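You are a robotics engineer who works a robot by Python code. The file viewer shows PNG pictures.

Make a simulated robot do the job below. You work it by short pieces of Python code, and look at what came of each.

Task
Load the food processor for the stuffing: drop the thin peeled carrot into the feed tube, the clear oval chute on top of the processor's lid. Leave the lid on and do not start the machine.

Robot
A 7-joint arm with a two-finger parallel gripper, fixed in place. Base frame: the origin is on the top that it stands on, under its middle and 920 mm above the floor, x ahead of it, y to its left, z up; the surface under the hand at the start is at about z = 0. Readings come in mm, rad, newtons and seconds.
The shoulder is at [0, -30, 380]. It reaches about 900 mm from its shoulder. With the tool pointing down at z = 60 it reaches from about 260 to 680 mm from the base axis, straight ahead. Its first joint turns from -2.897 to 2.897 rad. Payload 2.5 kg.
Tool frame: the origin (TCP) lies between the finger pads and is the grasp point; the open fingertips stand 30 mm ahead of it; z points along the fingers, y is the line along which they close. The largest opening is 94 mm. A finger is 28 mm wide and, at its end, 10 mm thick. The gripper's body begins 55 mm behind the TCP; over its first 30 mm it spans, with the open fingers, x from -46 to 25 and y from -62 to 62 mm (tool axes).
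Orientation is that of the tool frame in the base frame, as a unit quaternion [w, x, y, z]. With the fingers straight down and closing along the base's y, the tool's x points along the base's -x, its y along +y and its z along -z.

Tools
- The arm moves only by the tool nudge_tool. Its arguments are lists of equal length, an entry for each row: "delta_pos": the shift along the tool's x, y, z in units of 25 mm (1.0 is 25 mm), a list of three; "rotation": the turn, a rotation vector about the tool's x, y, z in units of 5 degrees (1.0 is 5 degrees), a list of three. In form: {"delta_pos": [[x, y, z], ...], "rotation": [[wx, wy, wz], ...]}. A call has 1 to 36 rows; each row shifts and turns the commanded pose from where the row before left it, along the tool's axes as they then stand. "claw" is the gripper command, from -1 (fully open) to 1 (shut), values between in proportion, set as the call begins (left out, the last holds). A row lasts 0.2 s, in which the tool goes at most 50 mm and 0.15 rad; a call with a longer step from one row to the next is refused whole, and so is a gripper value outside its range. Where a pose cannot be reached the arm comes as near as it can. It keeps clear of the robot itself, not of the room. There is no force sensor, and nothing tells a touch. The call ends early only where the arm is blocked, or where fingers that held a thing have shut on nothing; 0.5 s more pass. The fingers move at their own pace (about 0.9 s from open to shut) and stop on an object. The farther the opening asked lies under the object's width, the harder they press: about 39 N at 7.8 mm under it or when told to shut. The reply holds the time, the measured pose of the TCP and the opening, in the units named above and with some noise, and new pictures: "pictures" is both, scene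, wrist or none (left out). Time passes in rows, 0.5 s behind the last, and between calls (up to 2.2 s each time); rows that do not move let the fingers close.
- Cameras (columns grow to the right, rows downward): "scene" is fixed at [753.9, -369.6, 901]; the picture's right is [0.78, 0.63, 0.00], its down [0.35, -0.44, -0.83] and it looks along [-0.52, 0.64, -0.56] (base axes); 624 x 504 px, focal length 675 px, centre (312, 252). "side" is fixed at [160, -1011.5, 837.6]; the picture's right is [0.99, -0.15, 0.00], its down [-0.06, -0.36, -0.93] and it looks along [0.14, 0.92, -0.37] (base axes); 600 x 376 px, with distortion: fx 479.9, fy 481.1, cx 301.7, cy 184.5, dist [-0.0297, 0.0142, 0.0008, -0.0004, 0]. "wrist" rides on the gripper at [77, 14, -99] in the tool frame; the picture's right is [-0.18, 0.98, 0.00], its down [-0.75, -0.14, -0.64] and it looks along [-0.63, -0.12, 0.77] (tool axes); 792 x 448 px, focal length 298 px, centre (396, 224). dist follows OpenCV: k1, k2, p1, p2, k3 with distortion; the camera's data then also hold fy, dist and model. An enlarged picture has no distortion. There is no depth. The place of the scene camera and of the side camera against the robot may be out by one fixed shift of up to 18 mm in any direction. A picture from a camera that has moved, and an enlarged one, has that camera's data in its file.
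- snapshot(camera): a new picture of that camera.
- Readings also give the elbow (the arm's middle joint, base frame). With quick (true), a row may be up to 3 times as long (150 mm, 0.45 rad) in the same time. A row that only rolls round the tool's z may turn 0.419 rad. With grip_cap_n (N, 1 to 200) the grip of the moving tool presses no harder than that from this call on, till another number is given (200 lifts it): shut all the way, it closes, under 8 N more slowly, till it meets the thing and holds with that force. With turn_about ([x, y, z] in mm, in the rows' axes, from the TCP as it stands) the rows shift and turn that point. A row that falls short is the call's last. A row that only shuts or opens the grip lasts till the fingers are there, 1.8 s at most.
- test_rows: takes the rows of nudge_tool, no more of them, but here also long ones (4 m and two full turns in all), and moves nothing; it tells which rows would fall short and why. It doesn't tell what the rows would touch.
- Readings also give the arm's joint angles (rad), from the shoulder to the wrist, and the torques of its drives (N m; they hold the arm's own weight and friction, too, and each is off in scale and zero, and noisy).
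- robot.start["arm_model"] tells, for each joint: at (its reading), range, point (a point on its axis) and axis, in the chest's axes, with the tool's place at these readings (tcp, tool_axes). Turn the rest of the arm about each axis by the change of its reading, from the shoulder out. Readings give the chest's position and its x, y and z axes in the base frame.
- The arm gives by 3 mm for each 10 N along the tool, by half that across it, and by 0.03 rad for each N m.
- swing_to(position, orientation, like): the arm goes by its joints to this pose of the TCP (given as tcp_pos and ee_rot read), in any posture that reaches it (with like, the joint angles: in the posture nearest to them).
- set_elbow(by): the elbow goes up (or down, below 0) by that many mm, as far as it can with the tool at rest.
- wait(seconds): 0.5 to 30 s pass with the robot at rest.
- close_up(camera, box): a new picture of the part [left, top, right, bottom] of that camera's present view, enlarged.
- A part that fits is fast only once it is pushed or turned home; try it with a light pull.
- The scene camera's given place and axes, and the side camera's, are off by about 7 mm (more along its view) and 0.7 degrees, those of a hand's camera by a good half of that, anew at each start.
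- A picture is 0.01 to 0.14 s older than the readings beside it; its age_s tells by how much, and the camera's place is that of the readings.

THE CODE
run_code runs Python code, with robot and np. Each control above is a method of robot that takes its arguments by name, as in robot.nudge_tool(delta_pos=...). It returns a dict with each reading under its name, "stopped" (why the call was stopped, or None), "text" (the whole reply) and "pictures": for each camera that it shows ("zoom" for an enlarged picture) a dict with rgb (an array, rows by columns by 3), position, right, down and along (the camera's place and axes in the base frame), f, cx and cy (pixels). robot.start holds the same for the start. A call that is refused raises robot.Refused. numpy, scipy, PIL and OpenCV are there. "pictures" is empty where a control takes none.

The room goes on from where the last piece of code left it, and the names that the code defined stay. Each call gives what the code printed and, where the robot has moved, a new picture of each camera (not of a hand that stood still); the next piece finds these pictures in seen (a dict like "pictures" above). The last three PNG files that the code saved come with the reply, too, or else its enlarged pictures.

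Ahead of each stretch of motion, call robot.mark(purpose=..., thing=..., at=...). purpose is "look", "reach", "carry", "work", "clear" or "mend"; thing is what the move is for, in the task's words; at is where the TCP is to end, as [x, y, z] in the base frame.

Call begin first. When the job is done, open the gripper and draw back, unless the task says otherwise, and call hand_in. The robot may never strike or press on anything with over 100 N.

Request:
begin()

```text
The code runs in /workdir/runs/start0.
time: 0.0
tcp_pos: [312.3, 241.9, 625.8]
ee_rot: [0.0, 0.0, 1.0, 0.001]
gripper_width: 94.2
joint angles: [-0.703, 0.178, 0.016, 1.206, -0.003, 1.758, 0.719]
joint torques: [0.96, -12.14, 0.3, -5.93, -0.05, 0.18, -0.04]
elbow: [77.9, 35.0, 733.3]
chest position: [0.6, 1.0, 380.3]
chest axes: [[1.0, 0.0, 0.0], [0.0, 1.0, 0.0], [0.0, 0.0, 1.0]]
at 0 s; pictures: scene, wrist, side
```

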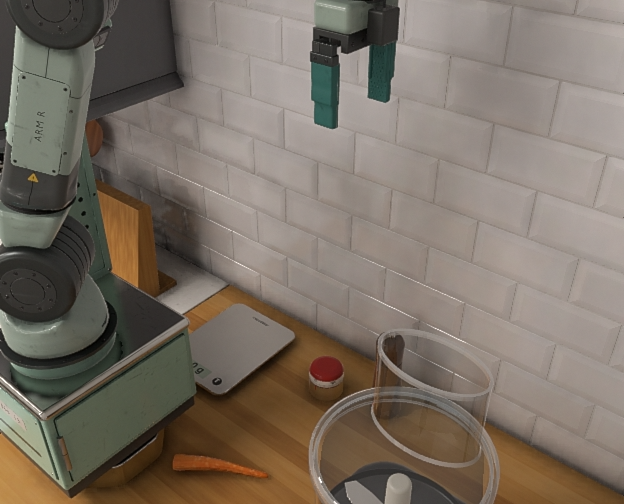

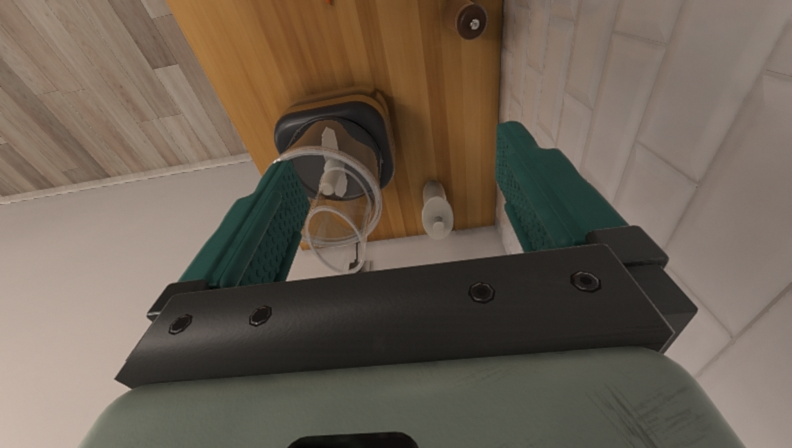

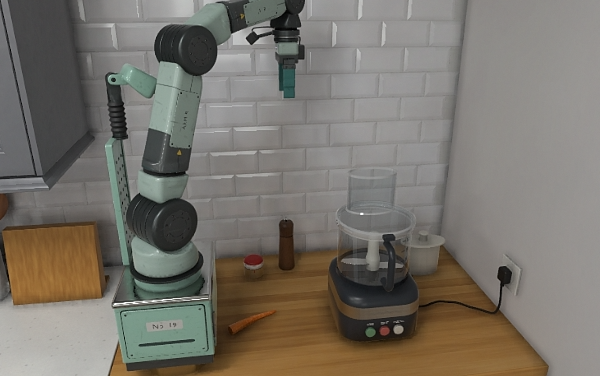

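```python
import json
print({k:v for k,v in robot.start.items() if k not in('pictures',)})
for k,p in robot.start['pictures'].items():
    print(k,{a:b for a,b in p.items() if a!='rgb'})
from PIL import Image
Z={}
def cu(cam,box,name):
    r=robot.close_up(camera=cam,box=box)
    p=r['pictures']['zoom']
    Z[name]=p
    Image.fromarray(p['rgb']).save(name+'.png')
    print(name,p['rgb'].shape,{a:b for a,b in p.items() if a!='rgb'})
    return p
cu('scene',[150,420,290,504],'sc_car')
cu('side',[210,290,300,350],'si_car')
cu('side',[320,150,440,260],'si_tube')
```

```text
{'stopped': None, 'text': 'time: 0.0\ntcp_pos: [312.3, 241.9, 625.8]\nee_rot: [0.0, 0.0, 1.0, 0.001]\ngripper_width: 94.2\njoint angles: [-0.703, 0.178, 0.016, 1.206, -0.003, 1.758, 0.719]\njoint torques: [0.96, -12.14, 0.3, -5.93, -0.05, 0.18, -0.04]\nelbow: [77.9, 35.0, 733.3]\nchest position: [0.6, 1.0, 380.3]\nchest axes: [[1.0, 0.0, 0.0], [0.0, 1.0, 0.0], [0.0, 0.0, 1.0]]', 'time': 0.0, 'tcp_pos': [312.3, 241.9, 625.8], 'ee_rot': [0.0, 0.0, 1.0, 0.001], 'gripper_width': 94.2, 'joint angles': [-0.703, 0.178, 0.016, 1.206, -0.003, 1.758, 0.719], 'joint torques': [0.96, -12.14, 0.3, -5.93, -0.05, 0.18, -0.04], 'elbow': [77.9, 35.0, 733.3], 'chest position': [0.6, 1.0, 380.3], 'chest axes': [[1.0, 0.0, 0.0], [0.0, 1.0, 0.0], [0.0, 0.0, 1.0]], 'arm_model': {'at': [-0.70407, 0.1782, 0.01518, 1.20637, -0.00279, 1.75702, 0.71838], 'range': [[-2.86234, 2.86234], [-1.46608, 2.05949], [-2.56563, 2.56563], [0.03491, 2.56563], [-2.86234, 2.86234], [-2.00713, 2.00713], [-3.00197, 3.00197]], 'point': [[0.0, -30.0, -110.0], [0.0, -30.0, 0.0], [14.8, -17.4, 108.0], [77.0, 36.1, 353.3], [148.6, 98.6, 409.2], [311.8, 241.3, 450.0], [311.8, 241.3, 380.0]], 'axis': [[0.0, 0.0, -1.0], [-0.6473, 0.7623, 0.0], [0.1351, 0.1147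, 0.9842], [-0.6586, 0.7525, 0.0027], [0.7398, 0.6469, 0.1852], [-0.6582, 0.7528, -0.0001], [0.0001, 0.0, -1.0]], 'slides': [False, False, False, False, False, False, False], 'tcp': [311.8, 241.3, 245.0], 'tool_axes': [[-1.0, 0.0, -0.0001], [0.0, 1.0, 0.0], [0.0001, 0.0, -1.0]]}}
scene {'position': array([ 753.9, -369.6,  901. ]), 'right': array([0.7782, 0.628 , 0.    ]), 'down': array([ 0.3543, -0.439 , -0.8257]), 'along': array([-0.5185,  0.6426, -0.5642]), 'f': 675.0, 'cx': 312.0, 'cy': 252.0, 'age_s': 0.043}
wrist {'position': array([234.7, 256.6, 723.8]), 'right': array([ 1.862e-01,  9.825e-01, -9.000e-04]), 'down': array([ 0.752 , -0.1419,  0.6437]), 'along': array([ 0.6323, -0.1204, -0.7653]), 'f': 297.8, 'cx': 396.0, 'cy': 224.0, 'age_s': 0.039}
side {'position': array([  160. , -1011.5,   837.6]), 'right': array([ 0.9887, -0.1499,  0.    ]), 'down': array([-0.0552, -0.3641, -0.9297]), 'along': array([ 0.1393,  0.9192, -0.3682]), 'f': 479.9, 'cx': 301.7, 'cy': 184.5, 'fy': 481.1, 'dist': array([-0.0297,  0.0142,  0.0008, -0.0004,  0.    ]), 'model': 'radial', 'age_s': 0.055}
sc_car (504, 624, 3) {'position': array([ 753.9, -369.6,  901. ]), 'right': array([0.7782, 0.628 , 0.    ]), 'down': array([ 0.3543, -0.439 , -0.8257]), 'along': array([-0.5185,  0.6426, -0.5642]), 'f': 3008.5, 'cx': 722.1, 'cy': -619.2, 'age_s': 0.043}
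si_car (377, 600, 3) {'position': array([  160. , -1011.5,   837.6]), 'right': array([ 0.9887, -0.1499,  0.    ]), 'down': array([-0.0552, -0.3641, -0.9297]), 'along': array([ 0.1393,  0.9192, -0.3682]), 'f': 2994.7, 'cx': 592.0, 'cy': -657.2, 'age_s': 0.055}
si_tube (377, 600, 3) {'position': array([  160. , -1011.5,   837.6]), 'right': array([ 0.9887, -0.1499,  0.    ]), 'down': array([-0.0552, -0.3641, -0.9297]), 'along': array([ 0.1393,  0.9192, -0.3682]), 'f': 1641.8, 'cx': 31.3, 'cy': 118.2, 'age_s': 0.055}
at 0 s; pictures: sc_car.png, si_car.png, si_tube.png
```

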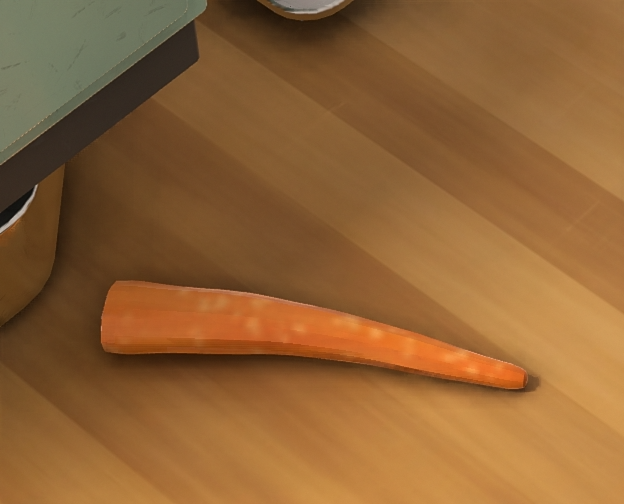

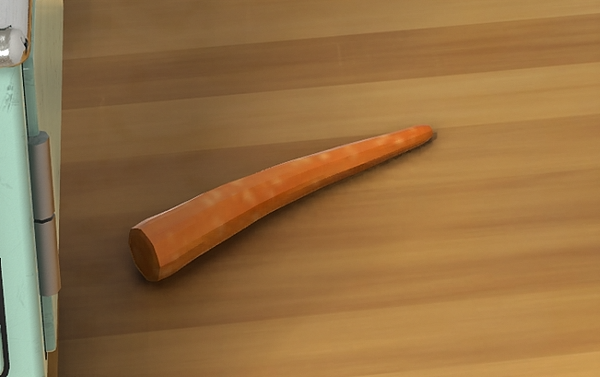

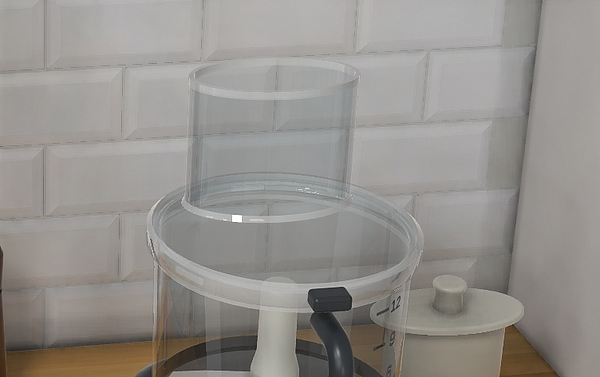

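```python
cu('scene',[350,310,520,480],'sc_tube')
cu('wrist',[260,80,460,290],'wr_tube')
cu('side',[90,200,330,376],'si_base')
```

```text
sc_tube (504, 624, 3) {'position': array([ 753.9, -369.6,  901. ]), 'right': array([0.7782, 0.628 , 0.    ]), 'down': array([ 0.3543, -0.439 , -0.8257]), 'along': array([-0.5185,  0.6426, -0.5642]), 'f': 2001.2, 'cx': -52.7, 'cy': -172.0, 'age_s': 0.043}
wr_tube (448, 792, 3) {'position': array([234.7, 256.6, 723.8]), 'right': array([ 1.862e-01,  9.825e-01, -9.000e-04]), 'down': array([ 0.752 , -0.1419,  0.6437]), 'along': array([ 0.6323, -0.1204, -0.7653]), 'f': 635.3, 'cx': 472.8, 'cy': 307.2, 'age_s': 0.039}
si_base (377, 600, 3) {'position': array([  160. , -1011.5,   837.6]), 'right': array([ 0.9887, -0.1499,  0.    ]), 'down': array([-0.0552, -0.3641, -0.9297]), 'along': array([ 0.1393,  0.9192, -0.3682]), 'f': 1021.4, 'cx': 496.7, 'cy': -33.1, 'age_s': 0.055}
at 0 s; pictures: sc_tube.png, wr_tube.png, si_base.png
```

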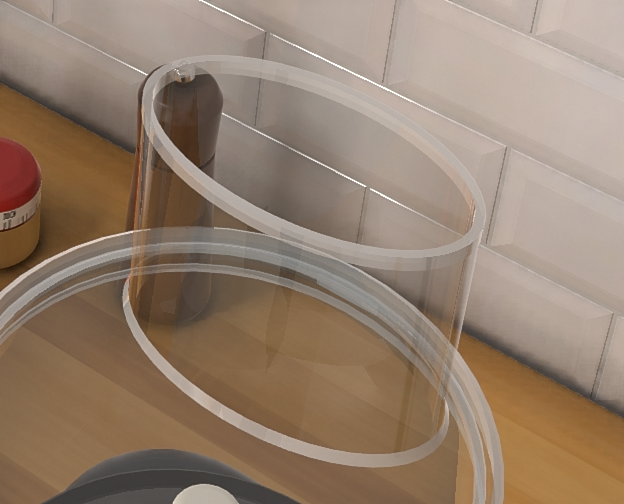

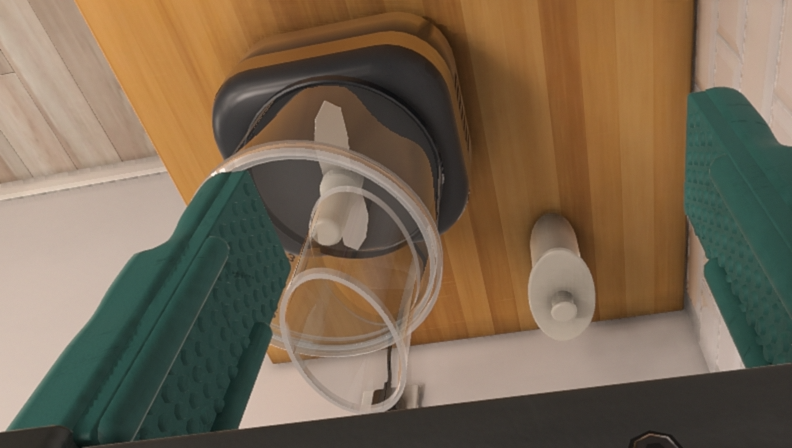

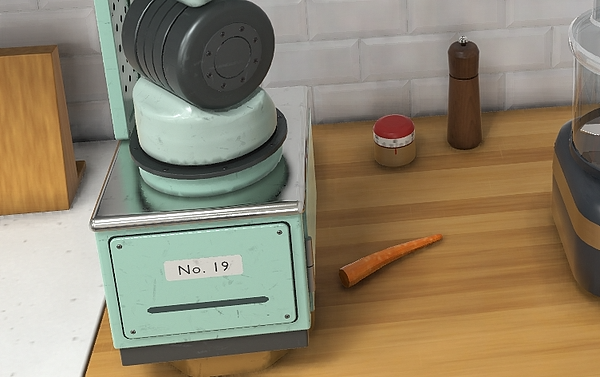

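```python
def ray(p,u,v):
    d=np.array(p['along'])+np.array(p['right'])*(u-p['cx'])/p['f']+np.array(p['down'])*(v-p['cy'])/p.get('fy',p['f'])
    return np.array(p['position'],float),d/np.linalg.norm(d)
def tri(*rs):
    A=np.zeros((3,3));b=np.zeros(3)
    for o,d in rs:
        M=np.eye(3)-np.outer(d,d);A+=M;b+=M@o
    x=np.linalg.solve(A,b)
    return x,[round(float(np.linalg.norm(np.cross(x-o,d))),1) for o,d in rs]
def atz(p,u,v,z):
    o,d=ray(p,u,v);return o+d*(z-o[2])/d[2]
def proj(p,X):
    X=np.atleast_2d(X)-np.array(p['position'])
    z=X@np.array(p['along'])
    return np.stack([p['cx']+p['f']*(X@np.array(p['right']))/z,p['cy']+p.get('fy',p['f'])*(X@np.array(p['down']))/z],-1)
np.set_printoptions(precision=1,suppress=True)
print('thick',tri(ray(Z['sc_car'],109,317),ray(Z['si_car'],143,254)))
print('tip',tri(ray(Z['sc_car'],526,378),ray(Z['si_car'],431,132)))
for z in (12,):
    print(atz(Z['sc_car'],109,317,z),atz(Z['si_car'],143,254,z))
print(atz(Z['sc_car'],526,378,4),atz(Z['si_car'],431,132,4))
# tube rim
rim={'sc_tube':[(147,95),(160,71),(220,59),(300,73),(380,108),(450,160),(481,213),(465,243),(395,258),(310,243),(230,205),(170,154)],
'si_tube':[(191,77),(220,65),(275,61),(330,65),(357,75),(330,89),(275,94),(220,90)],
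'wr_tube':[(283,305),(295,280),(318,272),(360,287),(392,325),(406,368),(398,400),(373,411),(330,395),(295,353)]}
from scipy.optimize import least_squares
def res(x,keys):
    cx,cy,z,a,b,th=x;out=[]
    for k in keys:
        t=np.linspace(0,2*np.pi,1500)
        P=np.stack([cx+a*np.cos(t)*np.cos(th)-b*np.sin(t)*np.sin(th),cy+a*np.cos(t)*np.sin(th)+b*np.sin(t)*np.cos(th),z+0*t],-1)
        uv=proj(Z[k],P)
        dist=np.linalg.norm(P.mean(0)-Z[k]['position'])
        for q in rim[k]:
            out.append(np.min(np.linalg.norm(uv-q,axis=1))*dist/Z[k]['f'])
    return out
print(tri(ray(Z['sc_tube'],314,157),ray(Z['si_tube'],274,77),ray(Z['wr_tube'],345,341)))
c0=tri(ray(Z['sc_tube'],314,157),ray(Z['si_tube'],274,77),ray(Z['wr_tube'],345,341))[0]
for keys in (list(rim),['sc_tube','si_tube'],['sc_tube','wr_tube'],['si_tube','wr_tube']):
    s=least_squares(res,[*c0,55,30,0],args=(keys,),diff_step=1e-3,x_scale=[1,1,1,1,1,.02])
    print(keys,s.x,np.degrees(s.x[5]),np.sqrt(np.mean(s.fun**2)))
cu('wrist',[240,0,520,160],'wr_top')
cu('scene',[0,260,300,504],'sc_base')
```

```text
thick (array([129.8,  46.9,   3.7]), [4.5, 4.5])
tip (array([260.7, 127.8,  -6.7]), [4.0, 4.0])
[140.2  39.6  12. ] [127.4  42.1  12. ]
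[270.2 118.7   4. ] [257.3 118.6   4. ]
(array([520.2, 117. , 403.5]), [7.7, 5.0, 7.0])
['sc_tube', 'si_tube', 'wr_tube'] [521.3 115.1 406.2  67.7  37.4  -0. ] -0.4363667934567155 2.6990484487268414
['sc_tube', 'si_tube'] [524.3 116.1 406.4  66.2  37.8  -0.1] -4.278550287510794 2.1201879381174744
['sc_tube', 'wr_tube'] [522.2 114.9 403.8  66.8  38.    0. ] 2.093305027744495 2.3823487042144893
['si_tube', 'wr_tube'] [515.5 115.6 408.5  66.2  37.    0. ] 1.9466822174288279 0.7969677013759917
wr_top (448, 792, 3) {'position': array([234.7, 256.6, 723.8]), 'right': array([ 0.2,  1. , -0. ]), 'down': array([ 0.8, -0.1,  0.6]), 'along': array([ 0.6, -0.1, -0.8]), 'f': 833.8, 'cx': 440.8, 'cy': 627.2, 'age_s': 0.039}
sc_base (504, 624, 3) {'position': array([ 753.9, -369.6,  901. ]), 'right': array([0.8, 0.6, 0. ]), 'down': array([ 0.4, -0.4, -0.8]), 'along': array([-0.5,  0.6, -0.6]), 'f': 1394.2, 'cx': 644.5, 'cy': -16.5, 'age_s': 0.043}
at 0 s; pictures: wr_top.png, sc_base.png
```

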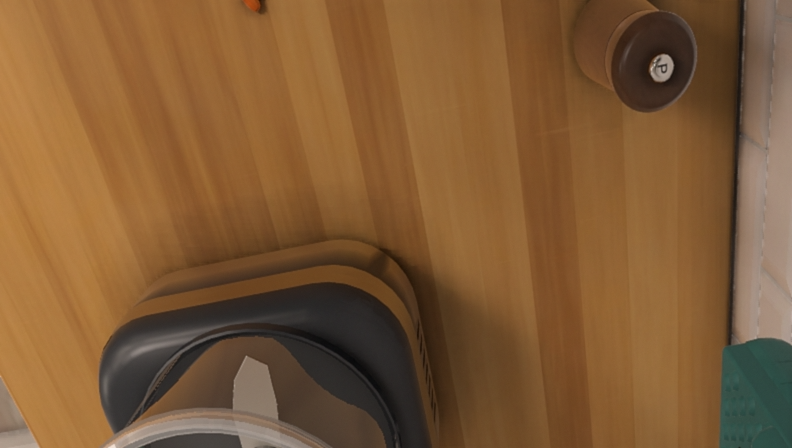

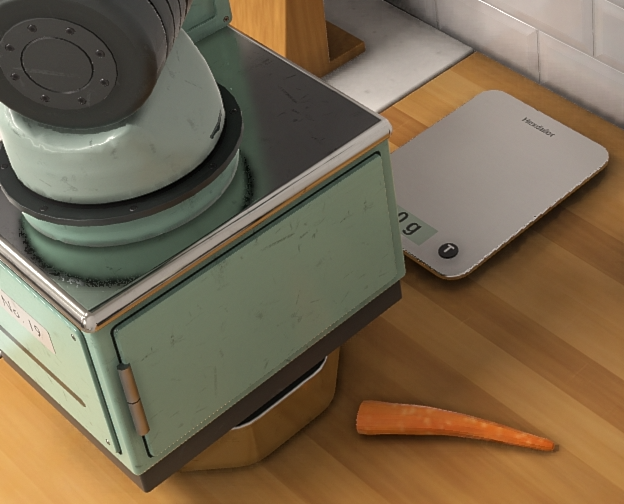

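```python
print('box top near',tri(ray(Z['sc_base'],88,324),ray(Z['si_base'],303,207)))
print('box bot near',tri(ray(Z['sc_base'],146,490),ray(Z['si_base'],308,346)))
print('box top far',tri(ray(Z['sc_base'],391,126),ray(Z['si_base'],309,87)))
print('tip from wrist',atz(Z['wr_top'],255,11,4))
print('tube bottom',tri(ray(Z['sc_tube'],287,362),ray(Z['si_tube'],267,203),ray(Z['wr_tube'],366,252)))
print('hub top',tri(ray(Z['sc_tube'],205,499),ray(Z['si_tube'],278,283),ray(Z['wr_tube'],326,232)))
from scipy.spatial.transform import Rotation as Rot, Slerp
AM=robot.start['arm_model']
def fk(q):
    R=np.eye(3);t=np.zeros(3);pts=[]
    for i in range(7):
        p=np.array(AM['point'][i]);a=np.array(AM['axis'][i]);a=a/np.linalg.norm(a)
        pts.append(R@p+t+[0,0,380])
        Ri=Rot.from_rotvec(a*(q[i]-AM['at'][i])).as_matrix()
        t=R@(p-Ri@p)+t;R=R@Ri
    return R@np.array(AM['tcp'])+t+[0,0,380],R@np.array(AM['tool_axes']).T,pts
def q2R(q): return Rot.from_quat([q[1],q[2],q[3],q[0]]).as_matrix()
def pose(yaw,pitch):
    # pitch>0: fingers point outward along yaw
    u=np.array([np.cos(np.radians(yaw)),np.sin(np.radians(yaw)),0]);p=np.radians(pitch)
    z=np.sin(p)*u-np.cos(p)*np.array([0,0,1.]);y=np.array([-u[1],u[0],0]);return np.stack([np.cross(y,z),y,z],1)
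def rows(P0,R0,path):
    dp=[];dr=[]
    for P,R in path:
        dp.append((R0.T@(P-P0)/25).tolist());dr.append((np.degrees(Rot.from_matrix(R0.T@R).as_rotvec())/5).tolist());P0,R0=P,R
    return dict(delta_pos=dp,rotation=dr)
P0=np.array(robot.start['tcp_pos']);R0=q2R(robot.start['ee_rot'])
for a in (0,10,20,30):
    R=pose(33,-a);G=np.array([188,78,10.]);T=G-R[:,2]*24
    r=robot.test_rows(**rows(P0,R0,[(T-R[:,2]*100,R),(T,R)]))
    print(a,T,r['text'])
cu('scene',[290,0,420,140],'sc_grip')
cu('side',[235,0,335,105],'si_grip')
cu('side',[310,190,450,350],'si_proc')
```

```text
box top near (array([  97.7, -117.5,  227. ]), [2.1, 2.1])
box bot near (array([  90.4, -112.3,   45.4]), [1.9, 1.9])
box top far (array([100. , 137.3, 226.6]), [4.3, 4.3])
tip from wrist [255.  120.6   4. ]
tube bottom (array([520.6, 117.6, 297. ]), [8.2, 5.7, 7.4])
hub top (array([518.2,  73.8, 252.9]), [4.8, 2.6, 4.1])
0 [188.  78.  34.] would fall short: row 1, 2 (row 1: joint 4 at its end (1 is at the shoulder); short by 123.0 mm and 0.14 rad; no clear posture reaches the last pose from here; it does with the tool turned by [-0.14, 0.227, 0.0] rad about the base axes)
10 [191.5  80.3  33.6] every row is in reach
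20 [194.9  82.5  32.6] every row is in reach
30 [198.1  84.5  30.8] every row is in reach
sc_grip (504, 624, 3) {'position': array([ 753.9, -369.6,  901. ]), 'right': array([0.8, 0.6, 0. ]), 'down': array([ 0.4, -0.4, -0.8]), 'along': array([-0.5,  0.6, -0.6]), 'f': 2430.0, 'cx': 157.2, 'cy': 907.2, 'age_s': 0.043}
si_grip (377, 600, 3) {'position': array([  160. , -1011.5,   837.6]), 'right': array([ 1. , -0.1,  0. ]), 'down': array([-0.1, -0.4, -0.9]), 'along': array([ 0.1,  0.9, -0.4]), 'f': 1709.5, 'cx': 359.6, 'cy': 659.3, 'age_s': 0.055}
si_proc (377, 600, 3) {'position': array([  160. , -1011.5,   837.6]), 'right': array([ 1. , -0.1,  0. ]), 'down': array([-0.1, -0.4, -0.9]), 'along': array([ 0.1,  0.9, -0.4]), 'f': 1126.3, 'cx': 115.1, 'cy': -12.9, 'age_s': 0.055}
at 0 s; pictures: scene, wrist, side, sc_grip.png, si_grip.png, si_proc.png
```

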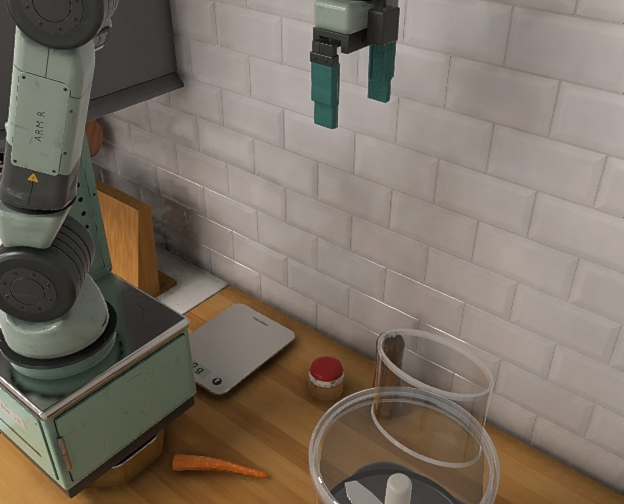

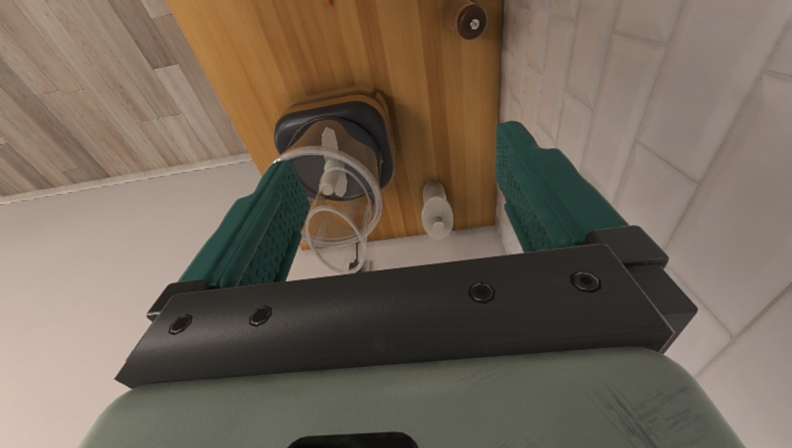

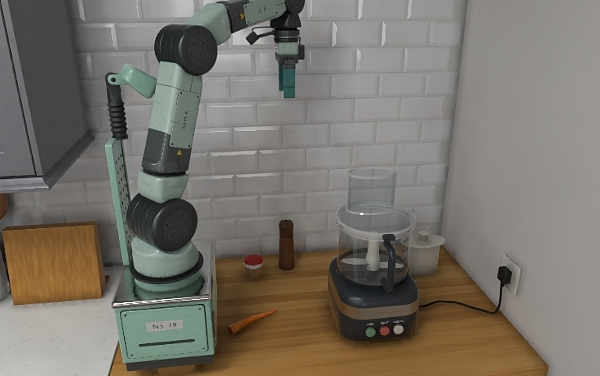

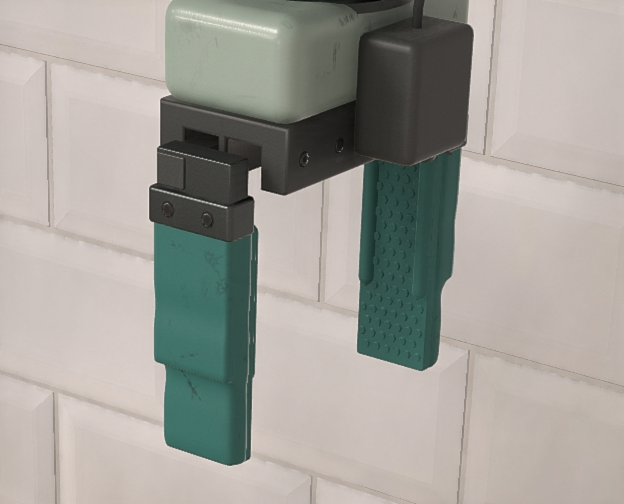

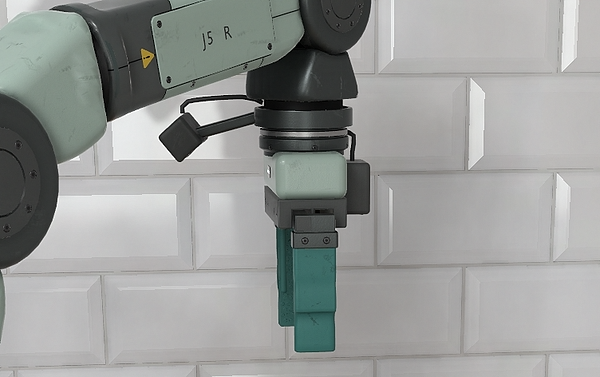

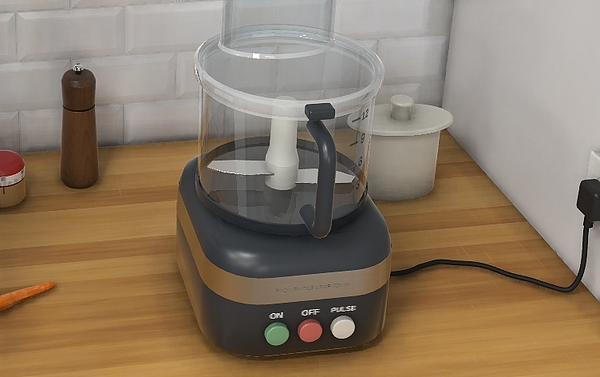

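```python
print('scene pred',proj(Z['sc_grip'],[312,241.5+47,595.4]),'seen (390,361)')
print('side pred',proj(Z['si_grip'],[312,241.5-57,595.4]),'seen (315,351)')
for (u,v,z) in [(112,317,13),(160,319,12),(210,321,11.5),(260,325,11),(310,333,10),(360,342,9),(440,360,6.5),(524,378,4)]:
    print('sc',atz(Z['sc_car'],u,v,z))
for (u,v,z) in [(143,254,13),(190,229,12),(240,203,11),(290,180,10),(340,162,8),(390,145,6),(431,132,4)]:
    print('si',atz(Z['si_car'],u,v,z))
def ease(n):
    t=np.arange(1,n+1)/n
    return t*t*(3-2*t)
def line(Pa,Ra,Pb,Rb,n,ctrl=None):
    sl=Slerp([0,1],Rot.from_matrix([Ra,Rb]));out=[]
    for s in ease(n):
        P=Pa+(Pb-Pa)*s if ctrl is None else (1-s)**2*Pa+2*s*(1-s)*np.array(ctrl)+s*s*Pb
        out.append((P,sl(min(s,1)).as_matrix()))
    return out
Rg=pose(33,-20);Ppre=np.array([213,98,115.])
path=line(P0,R0,Ppre,Rg,17)
rw=rows(P0,R0,path);print(np.max(np.linalg.norm(rw['delta_pos'],axis=1))*25)
print(robot.test_rows(**rw)['text'])
for b in (55,70):
  for yaw in (0,15):
    print(b,yaw,robot.test_rows(**rows(P0,R0,[(Ppre,Rg),(np.array([290,110,380.]),pose(25,5)),(np.array([420,115,520.]),pose(15,45)),(np.array([530,116,510.]),pose(yaw,b)),(np.array([500,116,450.]),pose(yaw,b))]))['text'])
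```

```text
scene pred [[361.8 337.9]] seen (390,361)
side pred [[318.6 350.3]] seen (315,351)
sc [141.8  39.9  13. ]
sc [155.2  50.6  12. ]
sc [169.5  61.5  11.5]
sc [184.4  71.8  11. ]
sc [200.3  81.1  10. ]
sc [216.4  90.1   9. ]
sc [242.6 103.8   6.5]
sc [269.7 118.3   4. ]
si [127.4  40.8  13. ]
si [147.5  55.7  12. ]
si [169.4  71.4  11. ]
si [191.8  85.4  10. ]
si [214.6  97.5   8. ]
si [237.9 109.1   6. ]
si [257.3 118.6   4. ]
47.582663201373244
every row is in reach
55 0 every row is in reach
55 15 every row is in reach
70 0 every row is in reach
70 15 every row is in reach
at 0 s; pictures: scene, wrist, side
```

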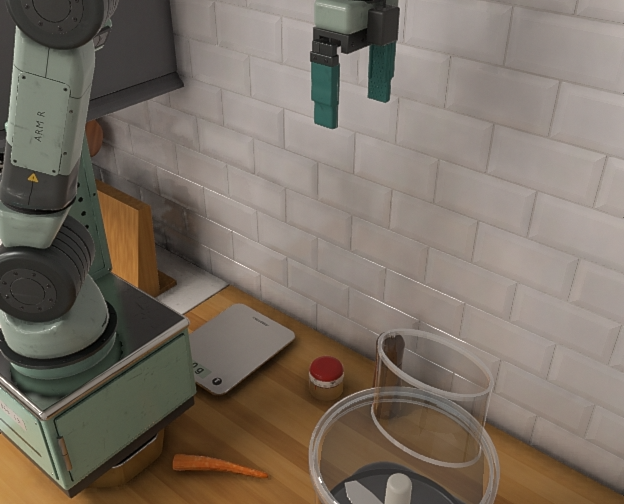

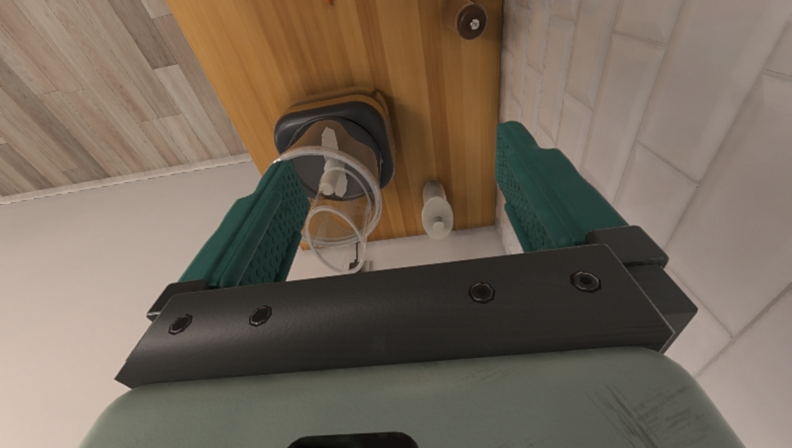

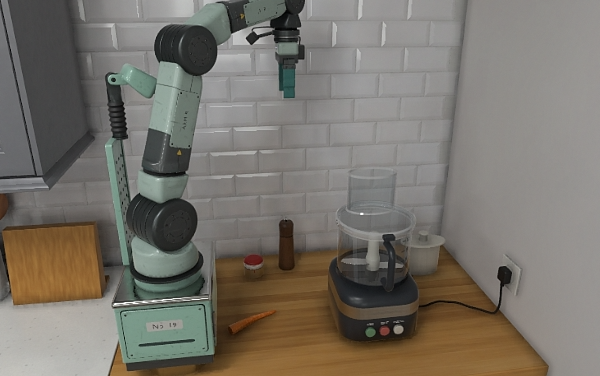

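```python
cur=[P0,R0]
def go(path,**kw):
    r=robot.nudge_tool(**rows(cur[0],cur[1],path),**kw)
    cur[0],cur[1]=path[-1]
    print(r['text']);print('stopped',r['stopped'],'cmd',cur[0],'rot err deg',np.degrees(Rot.from_matrix(q2R(r['ee_rot'])@cur[1].T).as_rotvec()))
    return r
robot.mark(purpose='reach',thing='thin peeled carrot',at=Ppre.tolist())
r=go(path,claw=-0.4)
```

```text
time: 3.9
tcp_pos: [213.8, 97.6, 113.3]
ee_rot: [-0.169, -0.28, 0.944, -0.051]
gripper_width: 65.8
joint angles: [-0.543, 0.726, 0.003, 2.384, -0.037, 0.384, 0.005]
joint torques: [1.23, -14.75, 0.16, -0.01, -0.09, 0.51, -0.08]
elbow: [229.4, 110.2, 628.5]
joints allow a turn about the tool's z of: [4.189, -4.189]
chest position: [0.6, 1.0, 380.3]
chest axes: [[1.0, 0.0, 0.0], [0.0, 1.0, 0.0], [0.0, 0.0, 1.0]]
stopped None cmd [213.  98. 115.] rot err deg [-0.3  0.2  0.1]
at 4 s; pictures: scene, wrist, side
```

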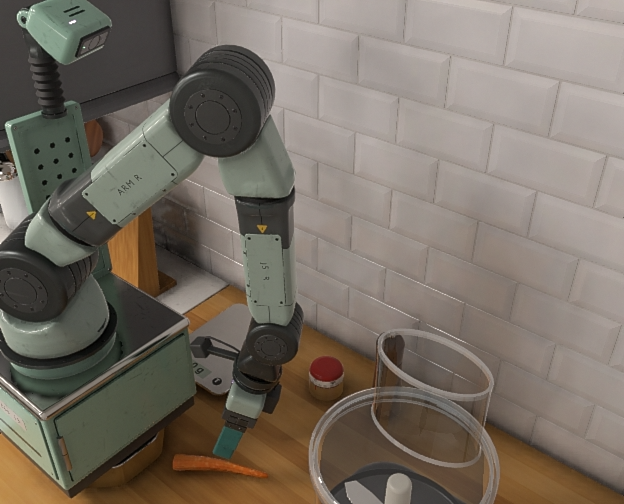

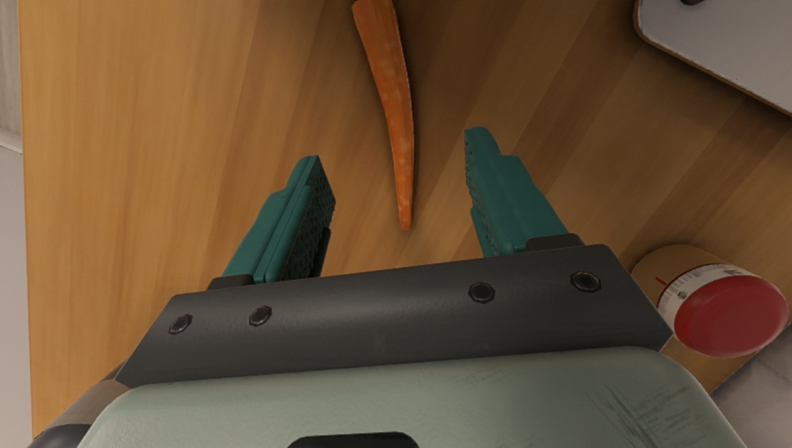

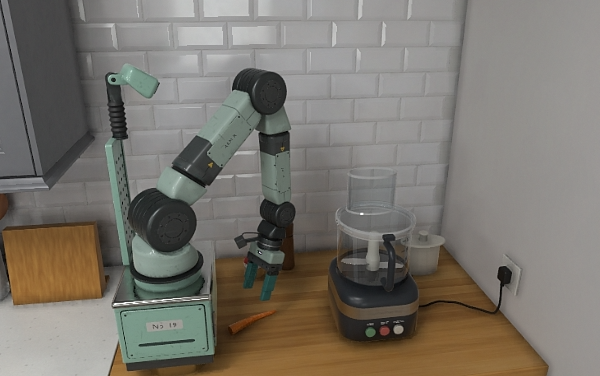

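```python
W=seen['wrist']
print({a:b for a,b in W.items() if a!='rgb'})
for (u,v,z) in [(372,3,13),(381,40,12),(393,80,11),(400,120,9.5),(403,160,8),(404,200,5.5),(405,228,4)]:
    print(atz(W,u,v,z))
print('tip',tri(ray(W,405,229),ray(Z['si_car'],432,132)),tri(ray(W,405,229),ray(Z['wr_top'],255,11)))
cu('wrist',[270,0,530,250],'wr_car')
cu('side',[215,262,315,342],'si_pre')
cu('scene',[160,395,290,495],'sc_pre')
```

```text
{'position': array([173.3,  87.8, 234.7]), 'right': array([-0.4,  0.9, -0.1]), 'down': array([0.9, 0.4, 0.3]), 'along': array([ 0.3,  0.1, -0.9]), 'f': 297.8, 'cx': 396.0, 'cy': 224.0, 'age_s': 0.044}
[123.6  34.8  13. ]
[140.1  47.4  12. ]
[158.7  63.7  11. ]
[180.6  78.3   9.5]
[205.8  91.5   8. ]
[234.7 104.8   5.5]
[256.7 115.2   4. ]
tip (array([257.2, 115.4,   6.1]), [0.4, 0.4]) (array([256.9, 117.9,   0.4]), [2.6, 2.6])
wr_car (448, 792, 3) {'position': array([173.3,  87.8, 234.7]), 'right': array([-0.4,  0.9, -0.1]), 'down': array([0.9, 0.4, 0.3]), 'along': array([ 0.3,  0.1, -0.9]), 'f': 533.6, 'cx': 388.8, 'cy': 401.4, 'age_s': 0.044}
si_pre (377, 600, 3) {'position': array([  160. , -1011.5,   837.6]), 'right': array([ 1. , -0.1,  0. ]), 'down': array([-0.1, -0.4, -0.9]), 'along': array([ 0.1,  0.9, -0.4]), 'f': 2251.4, 'cx': 472.6, 'cy': -362.8, 'age_s': 0.093}
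sc_pre (504, 624, 3) {'position': array([ 753.9, -369.6,  901. ]), 'right': array([0.8, 0.6, 0. ]), 'down': array([ 0.4, -0.4, -0.8]), 'along': array([-0.5,  0.6, -0.6]), 'f': 3240.0, 'cx': 729.6, 'cy': -674.4, 'age_s': 0.081}
at 4 s; pictures: wr_car.png, si_pre.png, sc_pre.png
```

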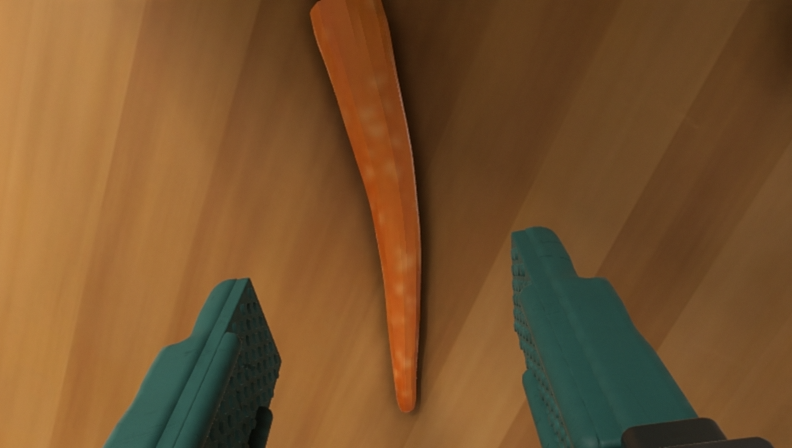

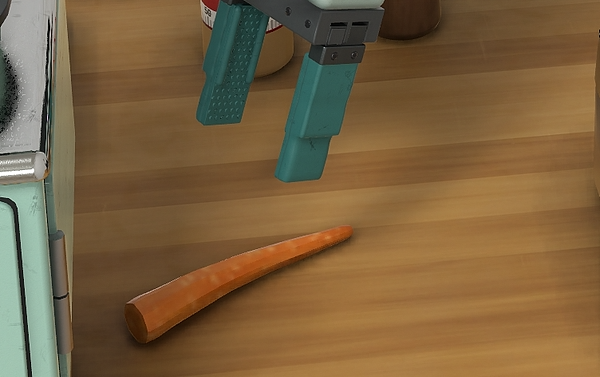

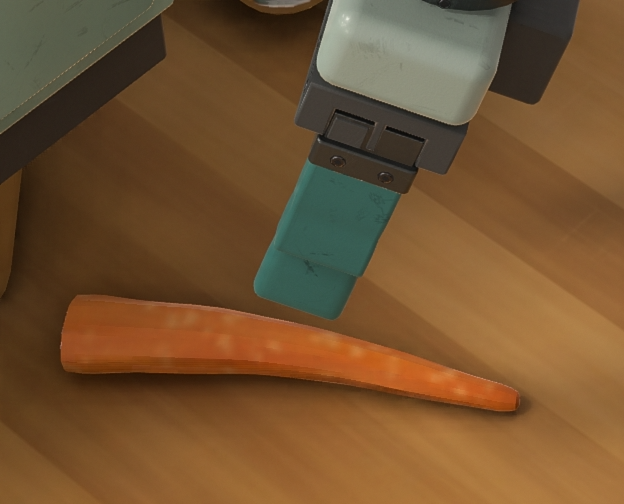

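```python
Pm=np.array(r['tcp_pos']);Rm=q2R(r['ee_rot'])
print(proj(Z['si_pre'],[Pm+Rm@[0,-42,30],Pm+Rm@[0,32.9,30]]),'seen (297,181),(222,123)')
print(proj(Z['sc_pre'],[Pm+Rm@[0,-42,30]]),'seen (295,308)')
print(proj(Z['wr_car'],[Pm+Rm@[13,-32.9,30],Pm+Rm@[13,32.9,30]]),'seen (248,279),(512,233)')
Rg=pose(34,-20);Pg=np.array([184.5,81,36.5])
robot.mark(purpose='reach',thing='thin peeled carrot',at=Pg.tolist())
r=go(line(cur[0],cur[1],Pg,Rg,7))
if r['stopped'] is None:
    r=go([(Pg,Rg)],claw=1,grip_cap_n=22)
cu('wrist',[250,0,550,280],'wr_g')
cu('side',[215,272,305,347],'si_g')
```

```text
[[307.7 181.8]
 [229.3 125.4]] seen (297,181),(222,123)
[[274.1 291.3]] seen (295,308)
[[266.1 302.1]
 [507.1 260.6]] seen (248,279),(512,233)
time: 5.8
tcp_pos: [184.1, 79.0, 36.1]
ee_rot: [-0.165, -0.288, 0.942, -0.051]
gripper_width: 65.8
joint angles: [-0.56, 0.979, -0.01, 2.402, -0.049, 0.108, 0.009]
joint torques: [1.22, -15.36, -0.05, 2.26, -0.09, 0.51, -0.09]
elbow: [274.9, 139.9, 552.3]
joints allow a turn about the tool's z of: [4.363, -4.189]
chest position: [0.6, 1.0, 380.3]
chest axes: [[1.0, 0.0, 0.0], [0.0, 1.0, 0.0], [0.0, 0.0, 1.0]]
stopped None cmd [184.5  81.   36.5] rot err deg [ 0.  -0.1  0. ]
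time: 8.2
tcp_pos: [184.2, 79.1, 37.4]
ee_rot: [-0.166, -0.288, 0.942, -0.051]
gripper_width: 22.6
joint angles: [-0.559, 0.976, -0.01, 2.402, -0.049, 0.11, 0.007]
joint torques: [0.95, -15.76, 0.15, 2.19, -0.07, 0.5, -0.04]
elbow: [274.1, 142.3, 553.9]
joints allow a turn about the tool's z of: [4.363, -4.189]
chest position: [0.6, 1.0, 380.3]
chest axes: [[1.0, 0.0, 0.0], [0.0, 1.0, 0.0], [0.0, 0.0, 1.0]]
stopped None cmd [184.5  81.   36.5] rot err deg [-0. -0.  0.]
wr_g (448, 792, 3) {'position': array([145.1,  69.4, 158.3]), 'right': array([-0.4,  0.9, -0.1]), 'down': array([0.8, 0.4, 0.3]), 'along': array([ 0.3,  0.1, -0.9]), 'f': 476.5, 'cx': 389.6, 'cy': 358.4, 'age_s': 0.026}
si_g (377, 600, 3) {'position': array([  160. , -1011.5,   837.6]), 'right': array([ 1. , -0.1,  0. ]), 'down': array([-0.1, -0.4, -0.9]), 'along': array([ 0.1,  0.9, -0.4]), 'f': 2401.6, 'cx': 509.2, 'cy': -437.3, 'age_s': 0.075}
at 8 s; pictures: scene, wrist, side, wr_g.png, si_g.png
```

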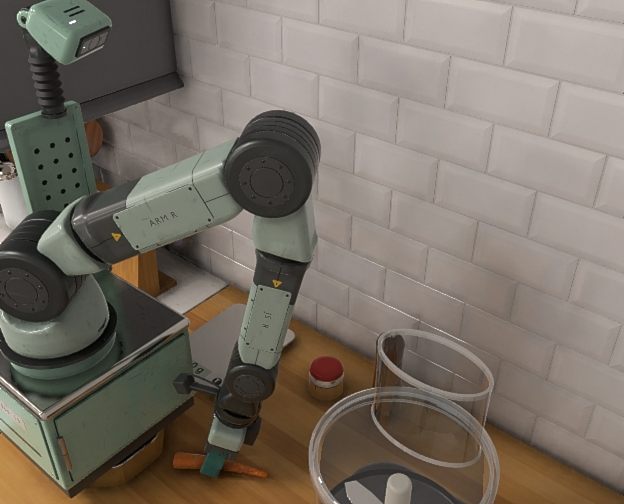

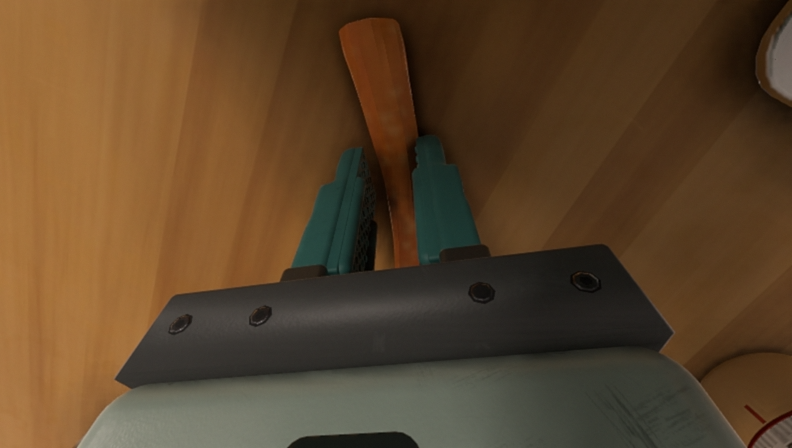

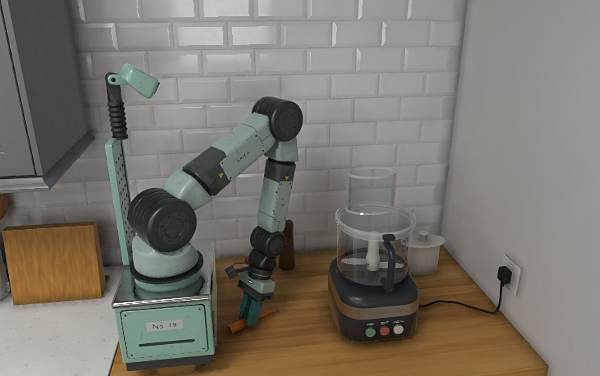

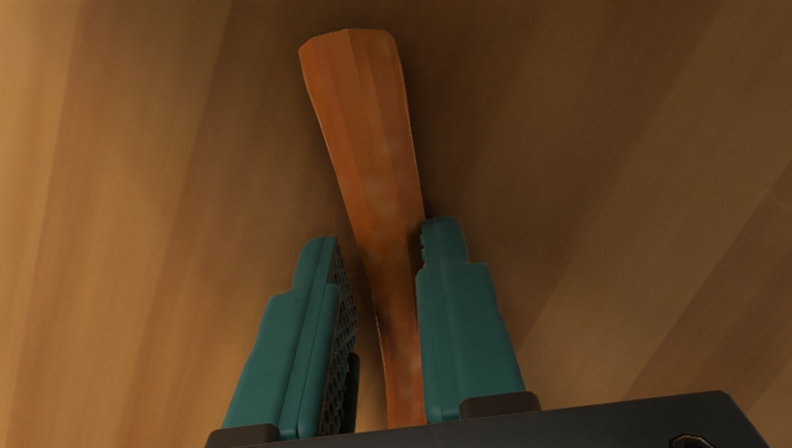

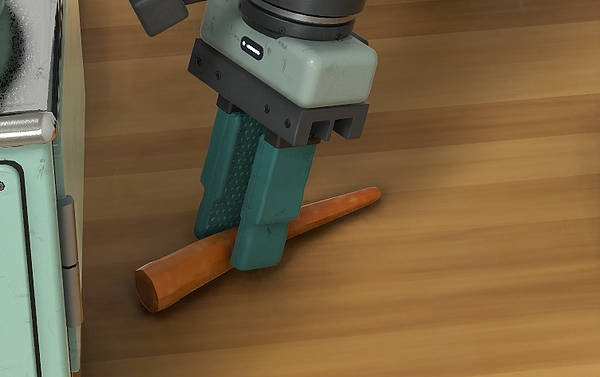

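```python
s=robot.snapshot(camera='wrist');print(s['text'])
cu('wrist',[330,110,470,230],'wr_g2')
cu('scene',[165,425,280,500],'sc_g2')
cu('side',[222,295,285,340],'si_g2')
```

```text
taken
wr_g2 (448, 792, 3) {'position': array([145.1,  69.4, 158.3]), 'right': array([-0.4,  0.9, -0.1]), 'down': array([0.8, 0.4, 0.3]), 'along': array([ 0.3,  0.1, -0.9]), 'f': 1111.7, 'cx': 381.1, 'cy': 425.6, 'age_s': 0.026}
sc_g2 (504, 624, 3) {'position': array([ 753.9, -369.6,  901. ]), 'right': array([0.8, 0.6, 0. ]), 'down': array([ 0.4, -0.4, -0.8]), 'along': array([-0.5,  0.6, -0.6]), 'f': 3662.6, 'cx': 797.6, 'cy': -863.4, 'age_s': 0.063}
si_g2 (377, 600, 3) {'position': array([  160. , -1011.5,   837.6]), 'right': array([ 1. , -0.1,  0. ]), 'down': array([-0.1, -0.4, -0.9]), 'along': array([ 0.1,  0.9, -0.4]), 'f': 3998.3, 'cx': 702.6, 'cy': -919.3, 'age_s': 0.075}
at 8 s; pictures: wr_g2.png, sc_g2.png, si_g2.png
```

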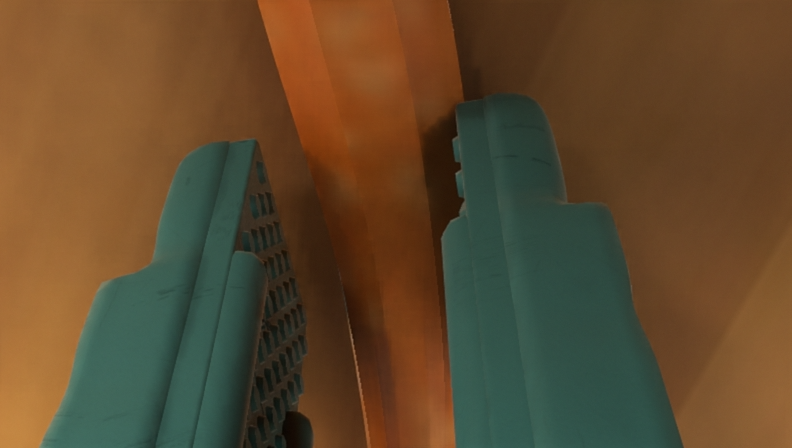

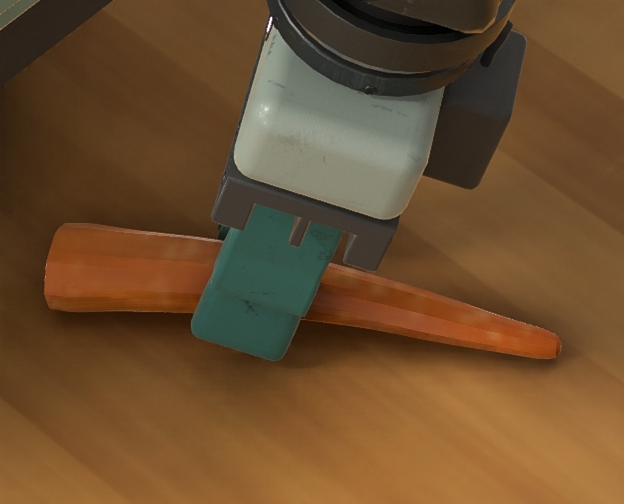

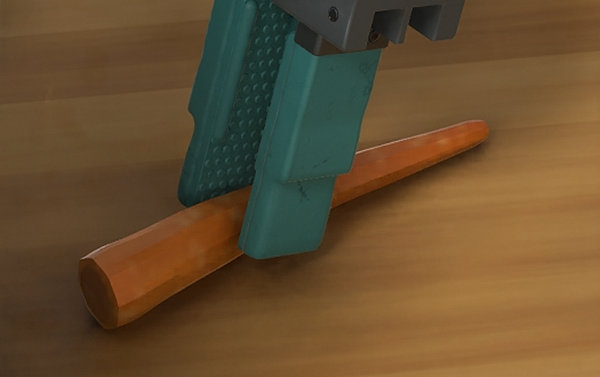

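```python
Pl=np.array([207,94,110.])
robot.mark(purpose='carry',thing='thin peeled carrot',at=Pl.tolist())
r=go(line(cur[0],cur[1],Pl,Rg,5,ctrl=[188,83,75]))
cu('wrist',[250,0,550,280],'wr_l')
cu('side',[215,262,315,342],'si_l')
cu('scene',[160,395,300,504],'sc_l')
```

```text
time: 9.7
tcp_pos: [206.9, 92.1, 110.0]
ee_rot: [-0.166, -0.288, 0.942, -0.051]
gripper_width: 22.7
joint angles: [-0.55, 0.735, 0.002, 2.407, -0.045, 0.347, 0.003]
joint torques: [1.35, -15.17, 0.02, 0.15, -0.13, 0.71, -0.09]
elbow: [232.8, 113.4, 627.2]
joints allow a turn about the tool's z of: [4.189, -4.189]
chest position: [0.6, 1.0, 380.3]
chest axes: [[1.0, 0.0, 0.0], [0.0, 1.0, 0.0], [0.0, 0.0, 1.0]]
stopped None cmd [207.  94. 110.] rot err deg [-0. -0.  0.]
wr_l (448, 792, 3) {'position': array([166.5,  84.1, 228.8]), 'right': array([-0.4,  0.9, -0.1]), 'down': array([0.8, 0.4, 0.3]), 'along': array([ 0.3,  0.1, -0.9]), 'f': 476.5, 'cx': 389.6, 'cy': 358.4, 'age_s': 0.045}
si_l (377, 600, 3) {'position': array([  160. , -1011.5,   837.6]), 'right': array([ 1. , -0.1,  0. ]), 'down': array([-0.1, -0.4, -0.9]), 'along': array([ 0.1,  0.9, -0.4]), 'f': 2251.4, 'cx': 472.6, 'cy': -362.8, 'age_s': 0.06}
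sc_l (504, 624, 3) {'position': array([ 753.9, -369.6,  901. ]), 'right': array([0.8, 0.6, 0. ]), 'down': array([ 0.4, -0.4, -0.8]), 'along': array([-0.5,  0.6, -0.6]), 'f': 3008.5, 'cx': 677.5, 'cy': -619.2, 'age_s': 0.049}
at 10 s; pictures: scene, wrist, side, wr_l.png, si_l.png, sc_l.png
```

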